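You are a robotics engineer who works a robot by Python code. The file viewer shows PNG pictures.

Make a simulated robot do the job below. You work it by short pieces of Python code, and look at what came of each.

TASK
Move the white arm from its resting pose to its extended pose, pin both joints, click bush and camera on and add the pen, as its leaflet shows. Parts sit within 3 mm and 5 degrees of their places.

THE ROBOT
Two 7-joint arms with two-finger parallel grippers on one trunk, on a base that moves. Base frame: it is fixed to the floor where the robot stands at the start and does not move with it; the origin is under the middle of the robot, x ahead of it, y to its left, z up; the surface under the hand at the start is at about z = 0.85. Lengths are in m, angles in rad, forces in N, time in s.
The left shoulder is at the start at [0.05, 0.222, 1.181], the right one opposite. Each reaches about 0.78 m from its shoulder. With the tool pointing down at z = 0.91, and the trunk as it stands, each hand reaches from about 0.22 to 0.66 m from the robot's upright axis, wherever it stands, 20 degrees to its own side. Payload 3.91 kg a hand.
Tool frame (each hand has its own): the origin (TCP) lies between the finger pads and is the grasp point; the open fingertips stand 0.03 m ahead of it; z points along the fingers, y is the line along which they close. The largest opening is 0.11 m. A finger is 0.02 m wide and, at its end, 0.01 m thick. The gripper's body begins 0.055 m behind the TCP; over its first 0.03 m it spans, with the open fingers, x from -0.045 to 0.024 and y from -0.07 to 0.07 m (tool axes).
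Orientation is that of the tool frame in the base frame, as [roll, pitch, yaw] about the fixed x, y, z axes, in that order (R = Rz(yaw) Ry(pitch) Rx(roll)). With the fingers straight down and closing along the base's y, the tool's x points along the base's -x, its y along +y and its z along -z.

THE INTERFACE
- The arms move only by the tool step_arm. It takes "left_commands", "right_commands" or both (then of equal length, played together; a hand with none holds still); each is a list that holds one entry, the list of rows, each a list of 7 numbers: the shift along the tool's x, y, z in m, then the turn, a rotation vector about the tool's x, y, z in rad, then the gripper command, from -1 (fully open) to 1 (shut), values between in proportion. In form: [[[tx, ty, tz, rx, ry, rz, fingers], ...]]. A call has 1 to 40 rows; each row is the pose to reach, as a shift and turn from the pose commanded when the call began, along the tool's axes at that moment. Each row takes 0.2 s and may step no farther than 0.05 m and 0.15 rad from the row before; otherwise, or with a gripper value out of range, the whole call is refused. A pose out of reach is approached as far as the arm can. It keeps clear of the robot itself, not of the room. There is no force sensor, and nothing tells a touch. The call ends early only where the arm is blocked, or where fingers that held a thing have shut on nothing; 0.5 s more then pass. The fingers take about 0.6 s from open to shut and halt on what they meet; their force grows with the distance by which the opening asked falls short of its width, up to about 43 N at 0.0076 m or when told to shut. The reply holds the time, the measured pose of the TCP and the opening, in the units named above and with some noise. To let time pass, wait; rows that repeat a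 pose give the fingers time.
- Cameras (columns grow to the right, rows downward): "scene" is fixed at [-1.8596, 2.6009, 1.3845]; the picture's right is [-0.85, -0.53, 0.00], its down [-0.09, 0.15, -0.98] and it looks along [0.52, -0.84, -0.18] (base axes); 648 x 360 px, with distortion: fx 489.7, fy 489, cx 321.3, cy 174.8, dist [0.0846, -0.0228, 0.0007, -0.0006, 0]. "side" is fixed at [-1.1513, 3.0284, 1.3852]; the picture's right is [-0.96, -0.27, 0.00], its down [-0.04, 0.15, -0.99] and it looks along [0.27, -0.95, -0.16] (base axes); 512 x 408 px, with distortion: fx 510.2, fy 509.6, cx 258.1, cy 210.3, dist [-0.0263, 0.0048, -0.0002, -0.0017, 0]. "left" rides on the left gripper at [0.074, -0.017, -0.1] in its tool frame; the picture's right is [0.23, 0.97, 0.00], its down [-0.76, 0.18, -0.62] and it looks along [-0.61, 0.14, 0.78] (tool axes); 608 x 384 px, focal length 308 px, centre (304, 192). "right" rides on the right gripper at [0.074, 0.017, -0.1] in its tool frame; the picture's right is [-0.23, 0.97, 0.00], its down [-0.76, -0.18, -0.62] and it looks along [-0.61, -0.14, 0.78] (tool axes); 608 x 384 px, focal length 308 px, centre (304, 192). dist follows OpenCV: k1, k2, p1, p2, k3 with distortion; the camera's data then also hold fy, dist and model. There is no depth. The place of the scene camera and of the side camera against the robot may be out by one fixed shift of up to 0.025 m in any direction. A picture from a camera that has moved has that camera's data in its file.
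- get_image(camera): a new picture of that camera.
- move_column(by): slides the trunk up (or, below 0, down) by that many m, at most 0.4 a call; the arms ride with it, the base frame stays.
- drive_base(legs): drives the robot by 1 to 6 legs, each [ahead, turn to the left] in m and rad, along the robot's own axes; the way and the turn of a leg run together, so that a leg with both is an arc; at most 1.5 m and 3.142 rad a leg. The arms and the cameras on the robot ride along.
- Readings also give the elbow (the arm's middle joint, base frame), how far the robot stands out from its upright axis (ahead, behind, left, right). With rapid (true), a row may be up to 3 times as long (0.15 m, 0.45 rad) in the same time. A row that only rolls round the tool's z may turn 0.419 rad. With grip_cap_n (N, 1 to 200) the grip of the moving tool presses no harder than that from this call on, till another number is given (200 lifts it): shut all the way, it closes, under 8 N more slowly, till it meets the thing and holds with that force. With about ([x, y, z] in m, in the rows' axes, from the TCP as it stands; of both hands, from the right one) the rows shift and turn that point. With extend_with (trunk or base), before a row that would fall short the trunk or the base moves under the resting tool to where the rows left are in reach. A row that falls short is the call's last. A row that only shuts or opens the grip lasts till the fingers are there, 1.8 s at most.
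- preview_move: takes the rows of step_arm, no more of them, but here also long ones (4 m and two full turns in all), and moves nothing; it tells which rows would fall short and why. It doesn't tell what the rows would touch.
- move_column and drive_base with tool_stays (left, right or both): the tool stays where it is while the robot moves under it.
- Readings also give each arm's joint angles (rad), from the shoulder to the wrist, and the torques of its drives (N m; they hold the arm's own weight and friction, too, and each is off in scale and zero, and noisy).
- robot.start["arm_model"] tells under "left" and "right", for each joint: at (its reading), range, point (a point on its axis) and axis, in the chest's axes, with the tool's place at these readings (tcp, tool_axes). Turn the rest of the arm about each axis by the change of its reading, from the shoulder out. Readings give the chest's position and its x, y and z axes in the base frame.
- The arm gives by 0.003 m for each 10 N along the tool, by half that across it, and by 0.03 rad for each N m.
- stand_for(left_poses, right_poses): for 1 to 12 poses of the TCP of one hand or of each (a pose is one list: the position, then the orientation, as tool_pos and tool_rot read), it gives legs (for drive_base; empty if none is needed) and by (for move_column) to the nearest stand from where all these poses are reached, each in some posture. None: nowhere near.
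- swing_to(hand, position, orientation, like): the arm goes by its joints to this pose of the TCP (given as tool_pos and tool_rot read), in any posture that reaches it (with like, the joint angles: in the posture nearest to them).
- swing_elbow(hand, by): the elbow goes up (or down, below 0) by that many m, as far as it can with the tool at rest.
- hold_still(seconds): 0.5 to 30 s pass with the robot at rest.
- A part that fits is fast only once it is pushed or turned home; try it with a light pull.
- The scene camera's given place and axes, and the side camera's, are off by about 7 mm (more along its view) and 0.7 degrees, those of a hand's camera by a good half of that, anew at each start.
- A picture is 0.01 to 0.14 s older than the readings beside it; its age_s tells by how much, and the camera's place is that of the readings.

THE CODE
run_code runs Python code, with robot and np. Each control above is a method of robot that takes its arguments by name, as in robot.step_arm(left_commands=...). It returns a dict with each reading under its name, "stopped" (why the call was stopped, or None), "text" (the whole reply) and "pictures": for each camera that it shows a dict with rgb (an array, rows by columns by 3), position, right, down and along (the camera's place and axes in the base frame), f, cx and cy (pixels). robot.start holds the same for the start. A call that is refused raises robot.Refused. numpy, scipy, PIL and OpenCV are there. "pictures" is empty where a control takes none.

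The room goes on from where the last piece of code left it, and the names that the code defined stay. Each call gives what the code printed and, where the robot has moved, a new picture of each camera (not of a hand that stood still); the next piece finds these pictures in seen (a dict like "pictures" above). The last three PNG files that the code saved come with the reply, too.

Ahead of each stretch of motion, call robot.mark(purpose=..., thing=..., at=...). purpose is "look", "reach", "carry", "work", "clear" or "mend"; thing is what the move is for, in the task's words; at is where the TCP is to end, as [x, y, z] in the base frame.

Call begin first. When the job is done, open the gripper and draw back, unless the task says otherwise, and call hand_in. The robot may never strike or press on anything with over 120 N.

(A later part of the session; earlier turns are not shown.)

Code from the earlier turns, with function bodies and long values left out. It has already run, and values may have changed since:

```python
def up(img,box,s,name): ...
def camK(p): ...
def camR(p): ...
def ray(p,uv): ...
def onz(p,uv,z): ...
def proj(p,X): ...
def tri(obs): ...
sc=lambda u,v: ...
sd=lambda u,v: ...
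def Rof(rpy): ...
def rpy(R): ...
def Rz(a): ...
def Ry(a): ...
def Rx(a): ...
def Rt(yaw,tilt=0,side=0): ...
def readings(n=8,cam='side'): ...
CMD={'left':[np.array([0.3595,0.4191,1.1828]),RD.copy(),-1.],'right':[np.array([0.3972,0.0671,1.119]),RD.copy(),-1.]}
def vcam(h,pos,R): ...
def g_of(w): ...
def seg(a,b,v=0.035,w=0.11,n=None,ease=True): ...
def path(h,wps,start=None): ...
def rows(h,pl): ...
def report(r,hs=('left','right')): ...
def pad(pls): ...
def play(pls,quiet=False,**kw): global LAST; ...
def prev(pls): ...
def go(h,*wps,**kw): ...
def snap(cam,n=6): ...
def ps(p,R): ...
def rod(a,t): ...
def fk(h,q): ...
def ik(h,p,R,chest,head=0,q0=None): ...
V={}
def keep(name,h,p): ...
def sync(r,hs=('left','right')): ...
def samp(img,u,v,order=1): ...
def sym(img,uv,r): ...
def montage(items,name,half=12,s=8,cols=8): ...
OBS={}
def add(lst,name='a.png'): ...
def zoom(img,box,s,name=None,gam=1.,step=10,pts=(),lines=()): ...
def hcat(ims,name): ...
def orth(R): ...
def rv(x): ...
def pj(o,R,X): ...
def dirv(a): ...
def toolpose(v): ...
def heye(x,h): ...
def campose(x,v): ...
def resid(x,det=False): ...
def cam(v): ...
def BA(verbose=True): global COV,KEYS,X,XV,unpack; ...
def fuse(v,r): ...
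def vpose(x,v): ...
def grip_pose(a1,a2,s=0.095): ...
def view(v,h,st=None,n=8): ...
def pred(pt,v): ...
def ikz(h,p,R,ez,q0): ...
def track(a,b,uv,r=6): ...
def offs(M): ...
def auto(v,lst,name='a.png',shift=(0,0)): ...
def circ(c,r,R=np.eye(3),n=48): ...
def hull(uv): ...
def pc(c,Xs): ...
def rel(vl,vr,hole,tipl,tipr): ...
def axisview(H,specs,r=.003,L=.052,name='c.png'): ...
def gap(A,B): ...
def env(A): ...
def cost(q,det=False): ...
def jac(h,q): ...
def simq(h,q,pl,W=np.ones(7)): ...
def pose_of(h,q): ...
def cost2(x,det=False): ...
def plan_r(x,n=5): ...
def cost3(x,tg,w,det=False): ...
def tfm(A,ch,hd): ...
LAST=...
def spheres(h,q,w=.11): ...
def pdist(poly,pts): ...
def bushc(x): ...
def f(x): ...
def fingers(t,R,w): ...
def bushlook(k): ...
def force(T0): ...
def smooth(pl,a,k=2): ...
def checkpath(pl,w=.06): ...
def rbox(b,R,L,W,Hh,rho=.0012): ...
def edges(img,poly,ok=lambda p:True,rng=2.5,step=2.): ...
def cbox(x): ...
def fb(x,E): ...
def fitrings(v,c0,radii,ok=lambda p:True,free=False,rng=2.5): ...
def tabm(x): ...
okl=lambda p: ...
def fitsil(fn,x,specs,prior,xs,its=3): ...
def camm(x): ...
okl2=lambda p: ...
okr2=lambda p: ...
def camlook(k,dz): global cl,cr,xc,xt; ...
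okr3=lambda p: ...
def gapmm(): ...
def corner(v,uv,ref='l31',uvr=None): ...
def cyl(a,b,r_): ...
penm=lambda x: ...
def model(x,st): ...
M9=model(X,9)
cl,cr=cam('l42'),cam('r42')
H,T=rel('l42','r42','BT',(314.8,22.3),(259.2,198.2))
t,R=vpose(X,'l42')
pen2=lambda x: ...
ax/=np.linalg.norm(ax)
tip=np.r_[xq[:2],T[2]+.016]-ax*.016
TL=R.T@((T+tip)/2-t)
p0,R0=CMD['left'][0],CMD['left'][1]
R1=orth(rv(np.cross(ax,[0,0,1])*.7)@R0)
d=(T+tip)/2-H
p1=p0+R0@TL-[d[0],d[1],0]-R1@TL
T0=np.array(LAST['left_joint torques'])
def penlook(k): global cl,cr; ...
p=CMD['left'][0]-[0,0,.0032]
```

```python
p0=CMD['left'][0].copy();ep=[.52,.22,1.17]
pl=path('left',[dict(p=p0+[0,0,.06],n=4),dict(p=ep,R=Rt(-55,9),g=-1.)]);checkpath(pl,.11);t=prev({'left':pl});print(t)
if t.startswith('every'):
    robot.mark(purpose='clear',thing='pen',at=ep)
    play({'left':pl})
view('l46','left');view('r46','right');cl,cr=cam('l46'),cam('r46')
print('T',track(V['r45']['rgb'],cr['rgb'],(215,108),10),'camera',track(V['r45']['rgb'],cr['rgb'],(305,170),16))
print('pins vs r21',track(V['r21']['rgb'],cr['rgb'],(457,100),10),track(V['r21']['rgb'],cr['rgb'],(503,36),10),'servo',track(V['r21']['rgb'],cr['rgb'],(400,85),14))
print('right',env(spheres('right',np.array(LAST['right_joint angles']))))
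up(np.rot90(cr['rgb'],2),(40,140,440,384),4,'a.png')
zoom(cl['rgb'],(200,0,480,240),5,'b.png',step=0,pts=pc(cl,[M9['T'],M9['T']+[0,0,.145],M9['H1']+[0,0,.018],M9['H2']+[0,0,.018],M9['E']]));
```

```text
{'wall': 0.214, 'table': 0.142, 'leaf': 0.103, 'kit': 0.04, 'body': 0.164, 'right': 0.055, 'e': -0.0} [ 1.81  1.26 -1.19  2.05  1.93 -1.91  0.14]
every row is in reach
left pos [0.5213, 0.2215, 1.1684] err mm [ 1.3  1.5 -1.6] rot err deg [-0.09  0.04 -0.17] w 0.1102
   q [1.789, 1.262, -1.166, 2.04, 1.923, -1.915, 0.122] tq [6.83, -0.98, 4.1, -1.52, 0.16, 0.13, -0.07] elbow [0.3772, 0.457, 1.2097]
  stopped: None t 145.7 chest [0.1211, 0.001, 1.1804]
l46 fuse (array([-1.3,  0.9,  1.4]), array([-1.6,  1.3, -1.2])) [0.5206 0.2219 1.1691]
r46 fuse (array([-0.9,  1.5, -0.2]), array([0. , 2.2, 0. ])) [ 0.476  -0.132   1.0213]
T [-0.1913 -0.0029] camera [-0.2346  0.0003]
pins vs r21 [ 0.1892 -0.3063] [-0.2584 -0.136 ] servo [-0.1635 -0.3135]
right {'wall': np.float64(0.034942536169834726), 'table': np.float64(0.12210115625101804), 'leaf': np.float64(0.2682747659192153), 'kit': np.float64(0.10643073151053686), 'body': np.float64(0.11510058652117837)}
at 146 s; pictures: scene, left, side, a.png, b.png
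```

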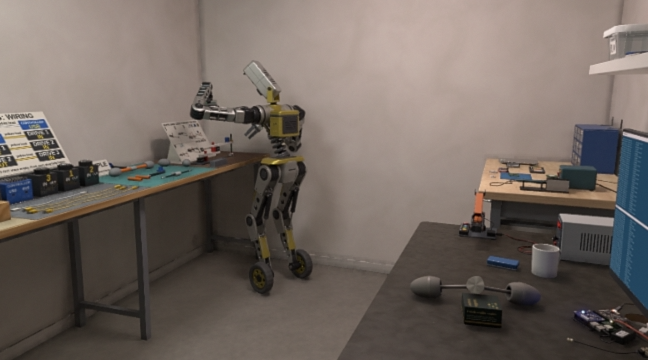

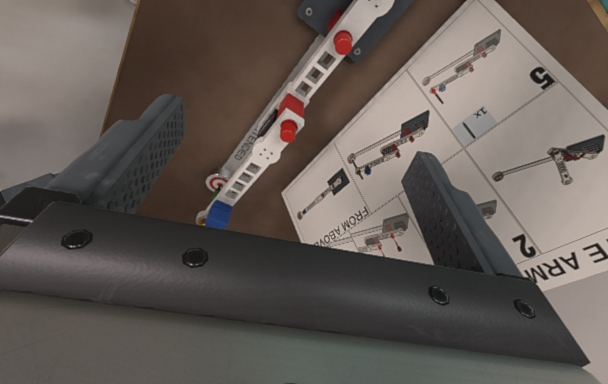

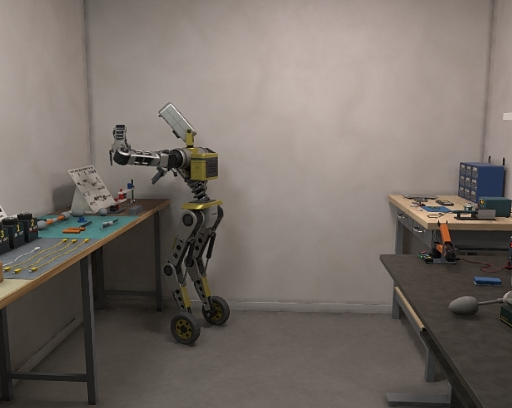

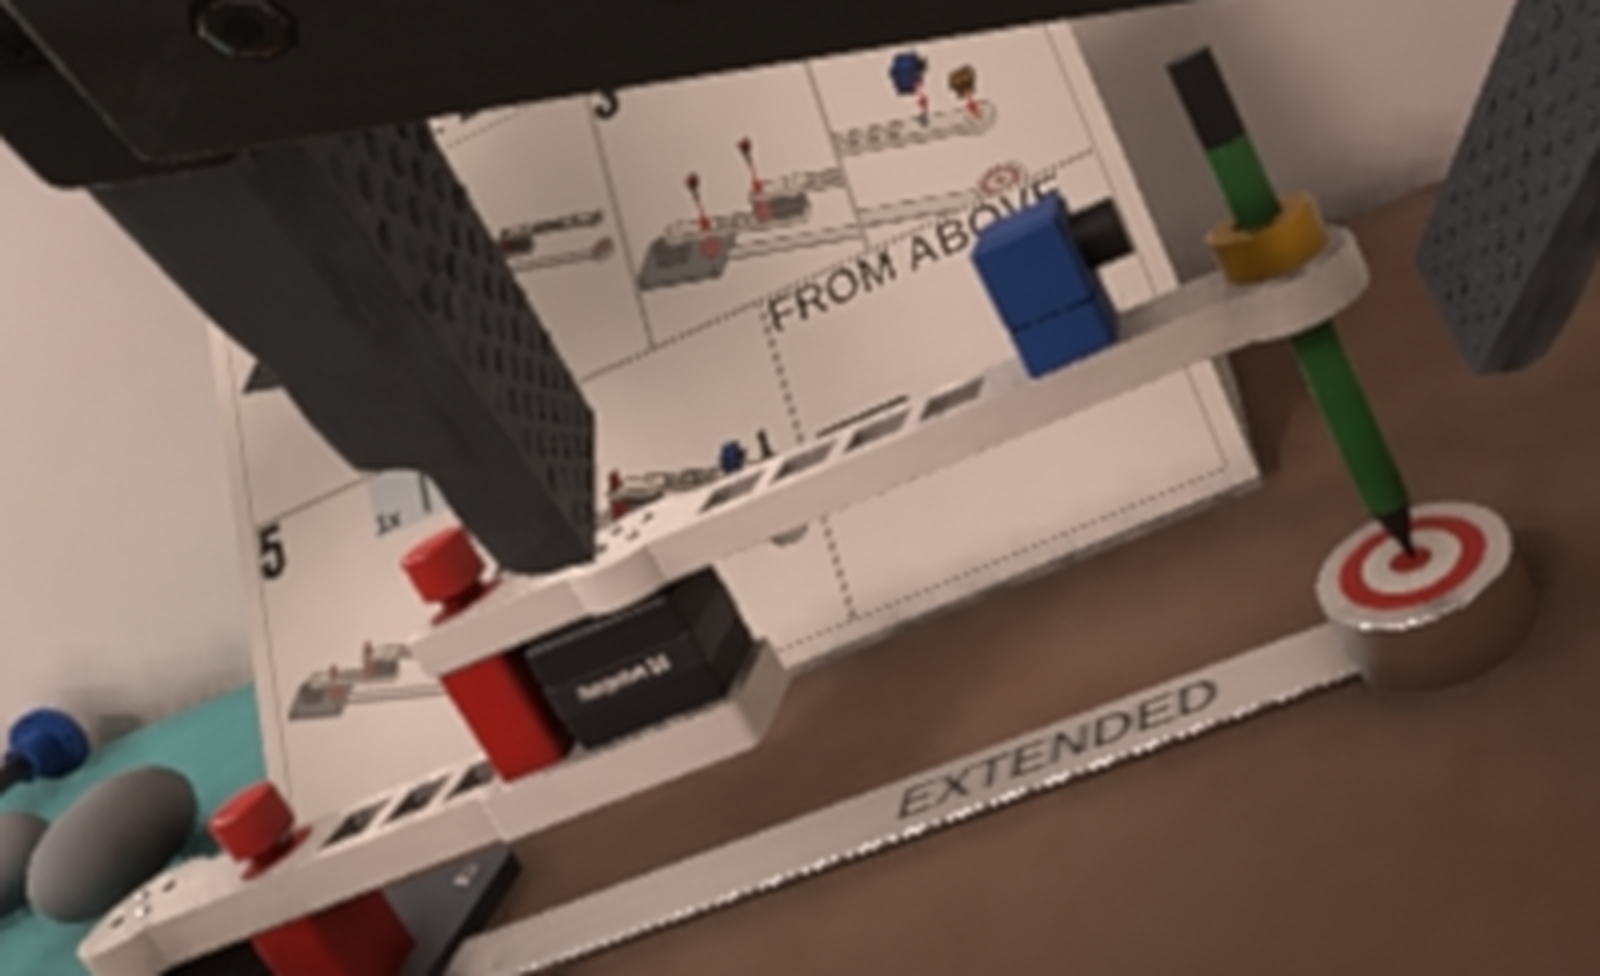

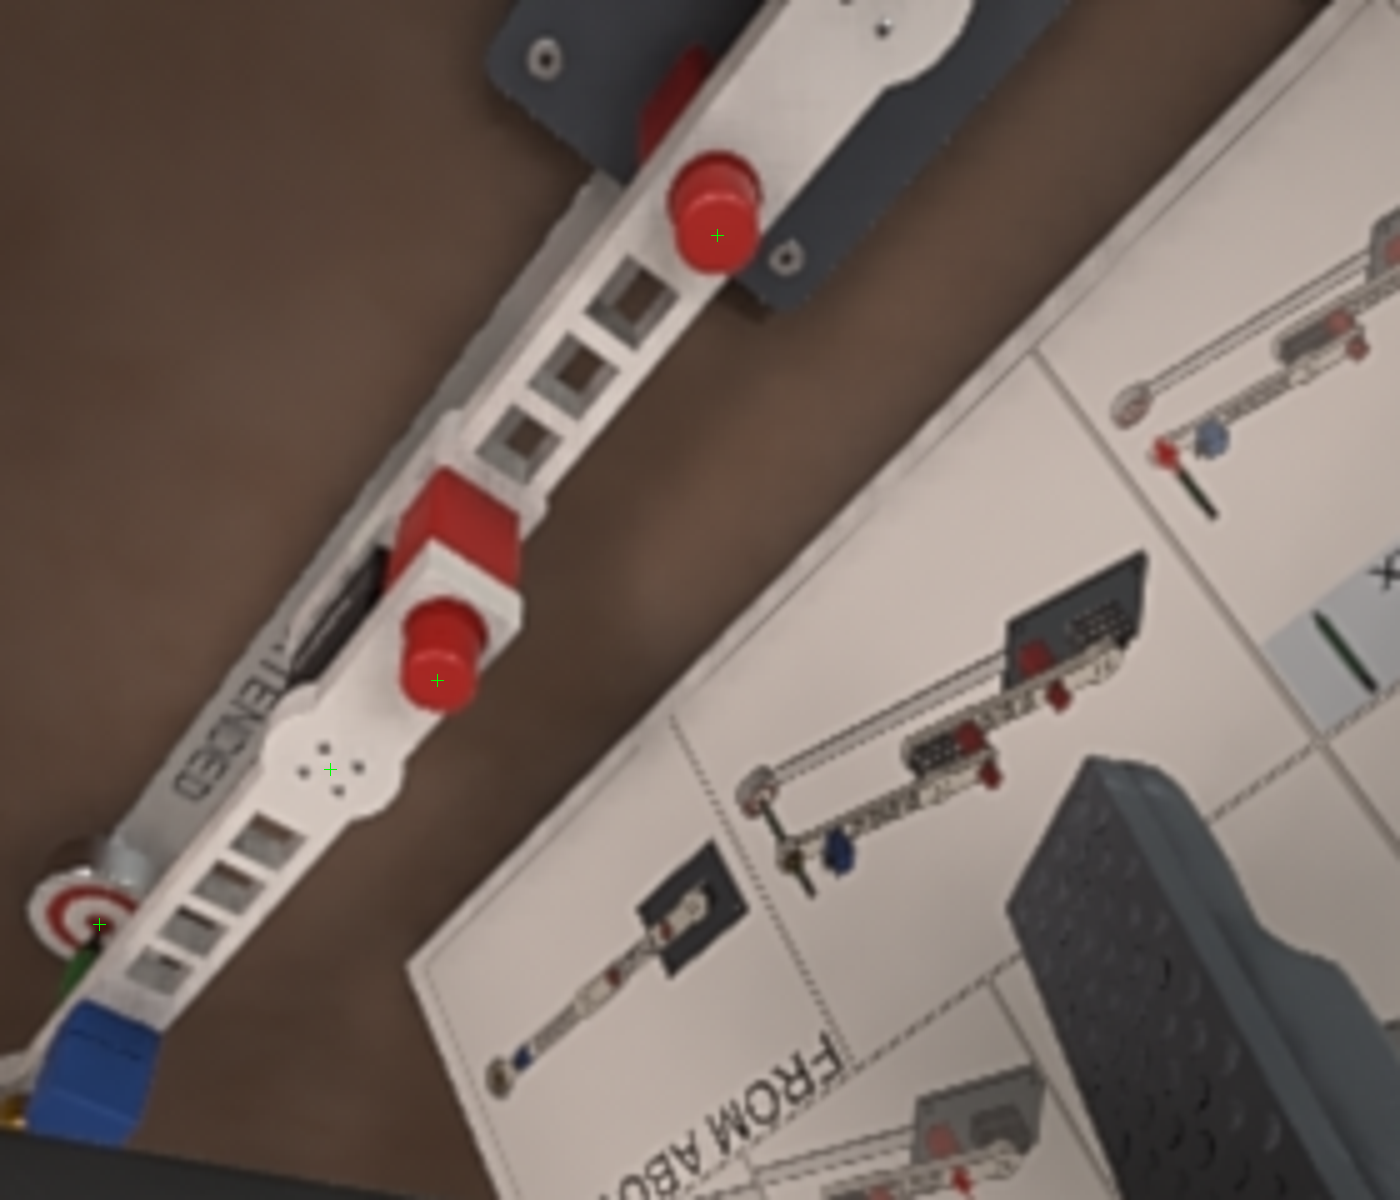

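Request:
hand_in()

```text
Handed in.
```

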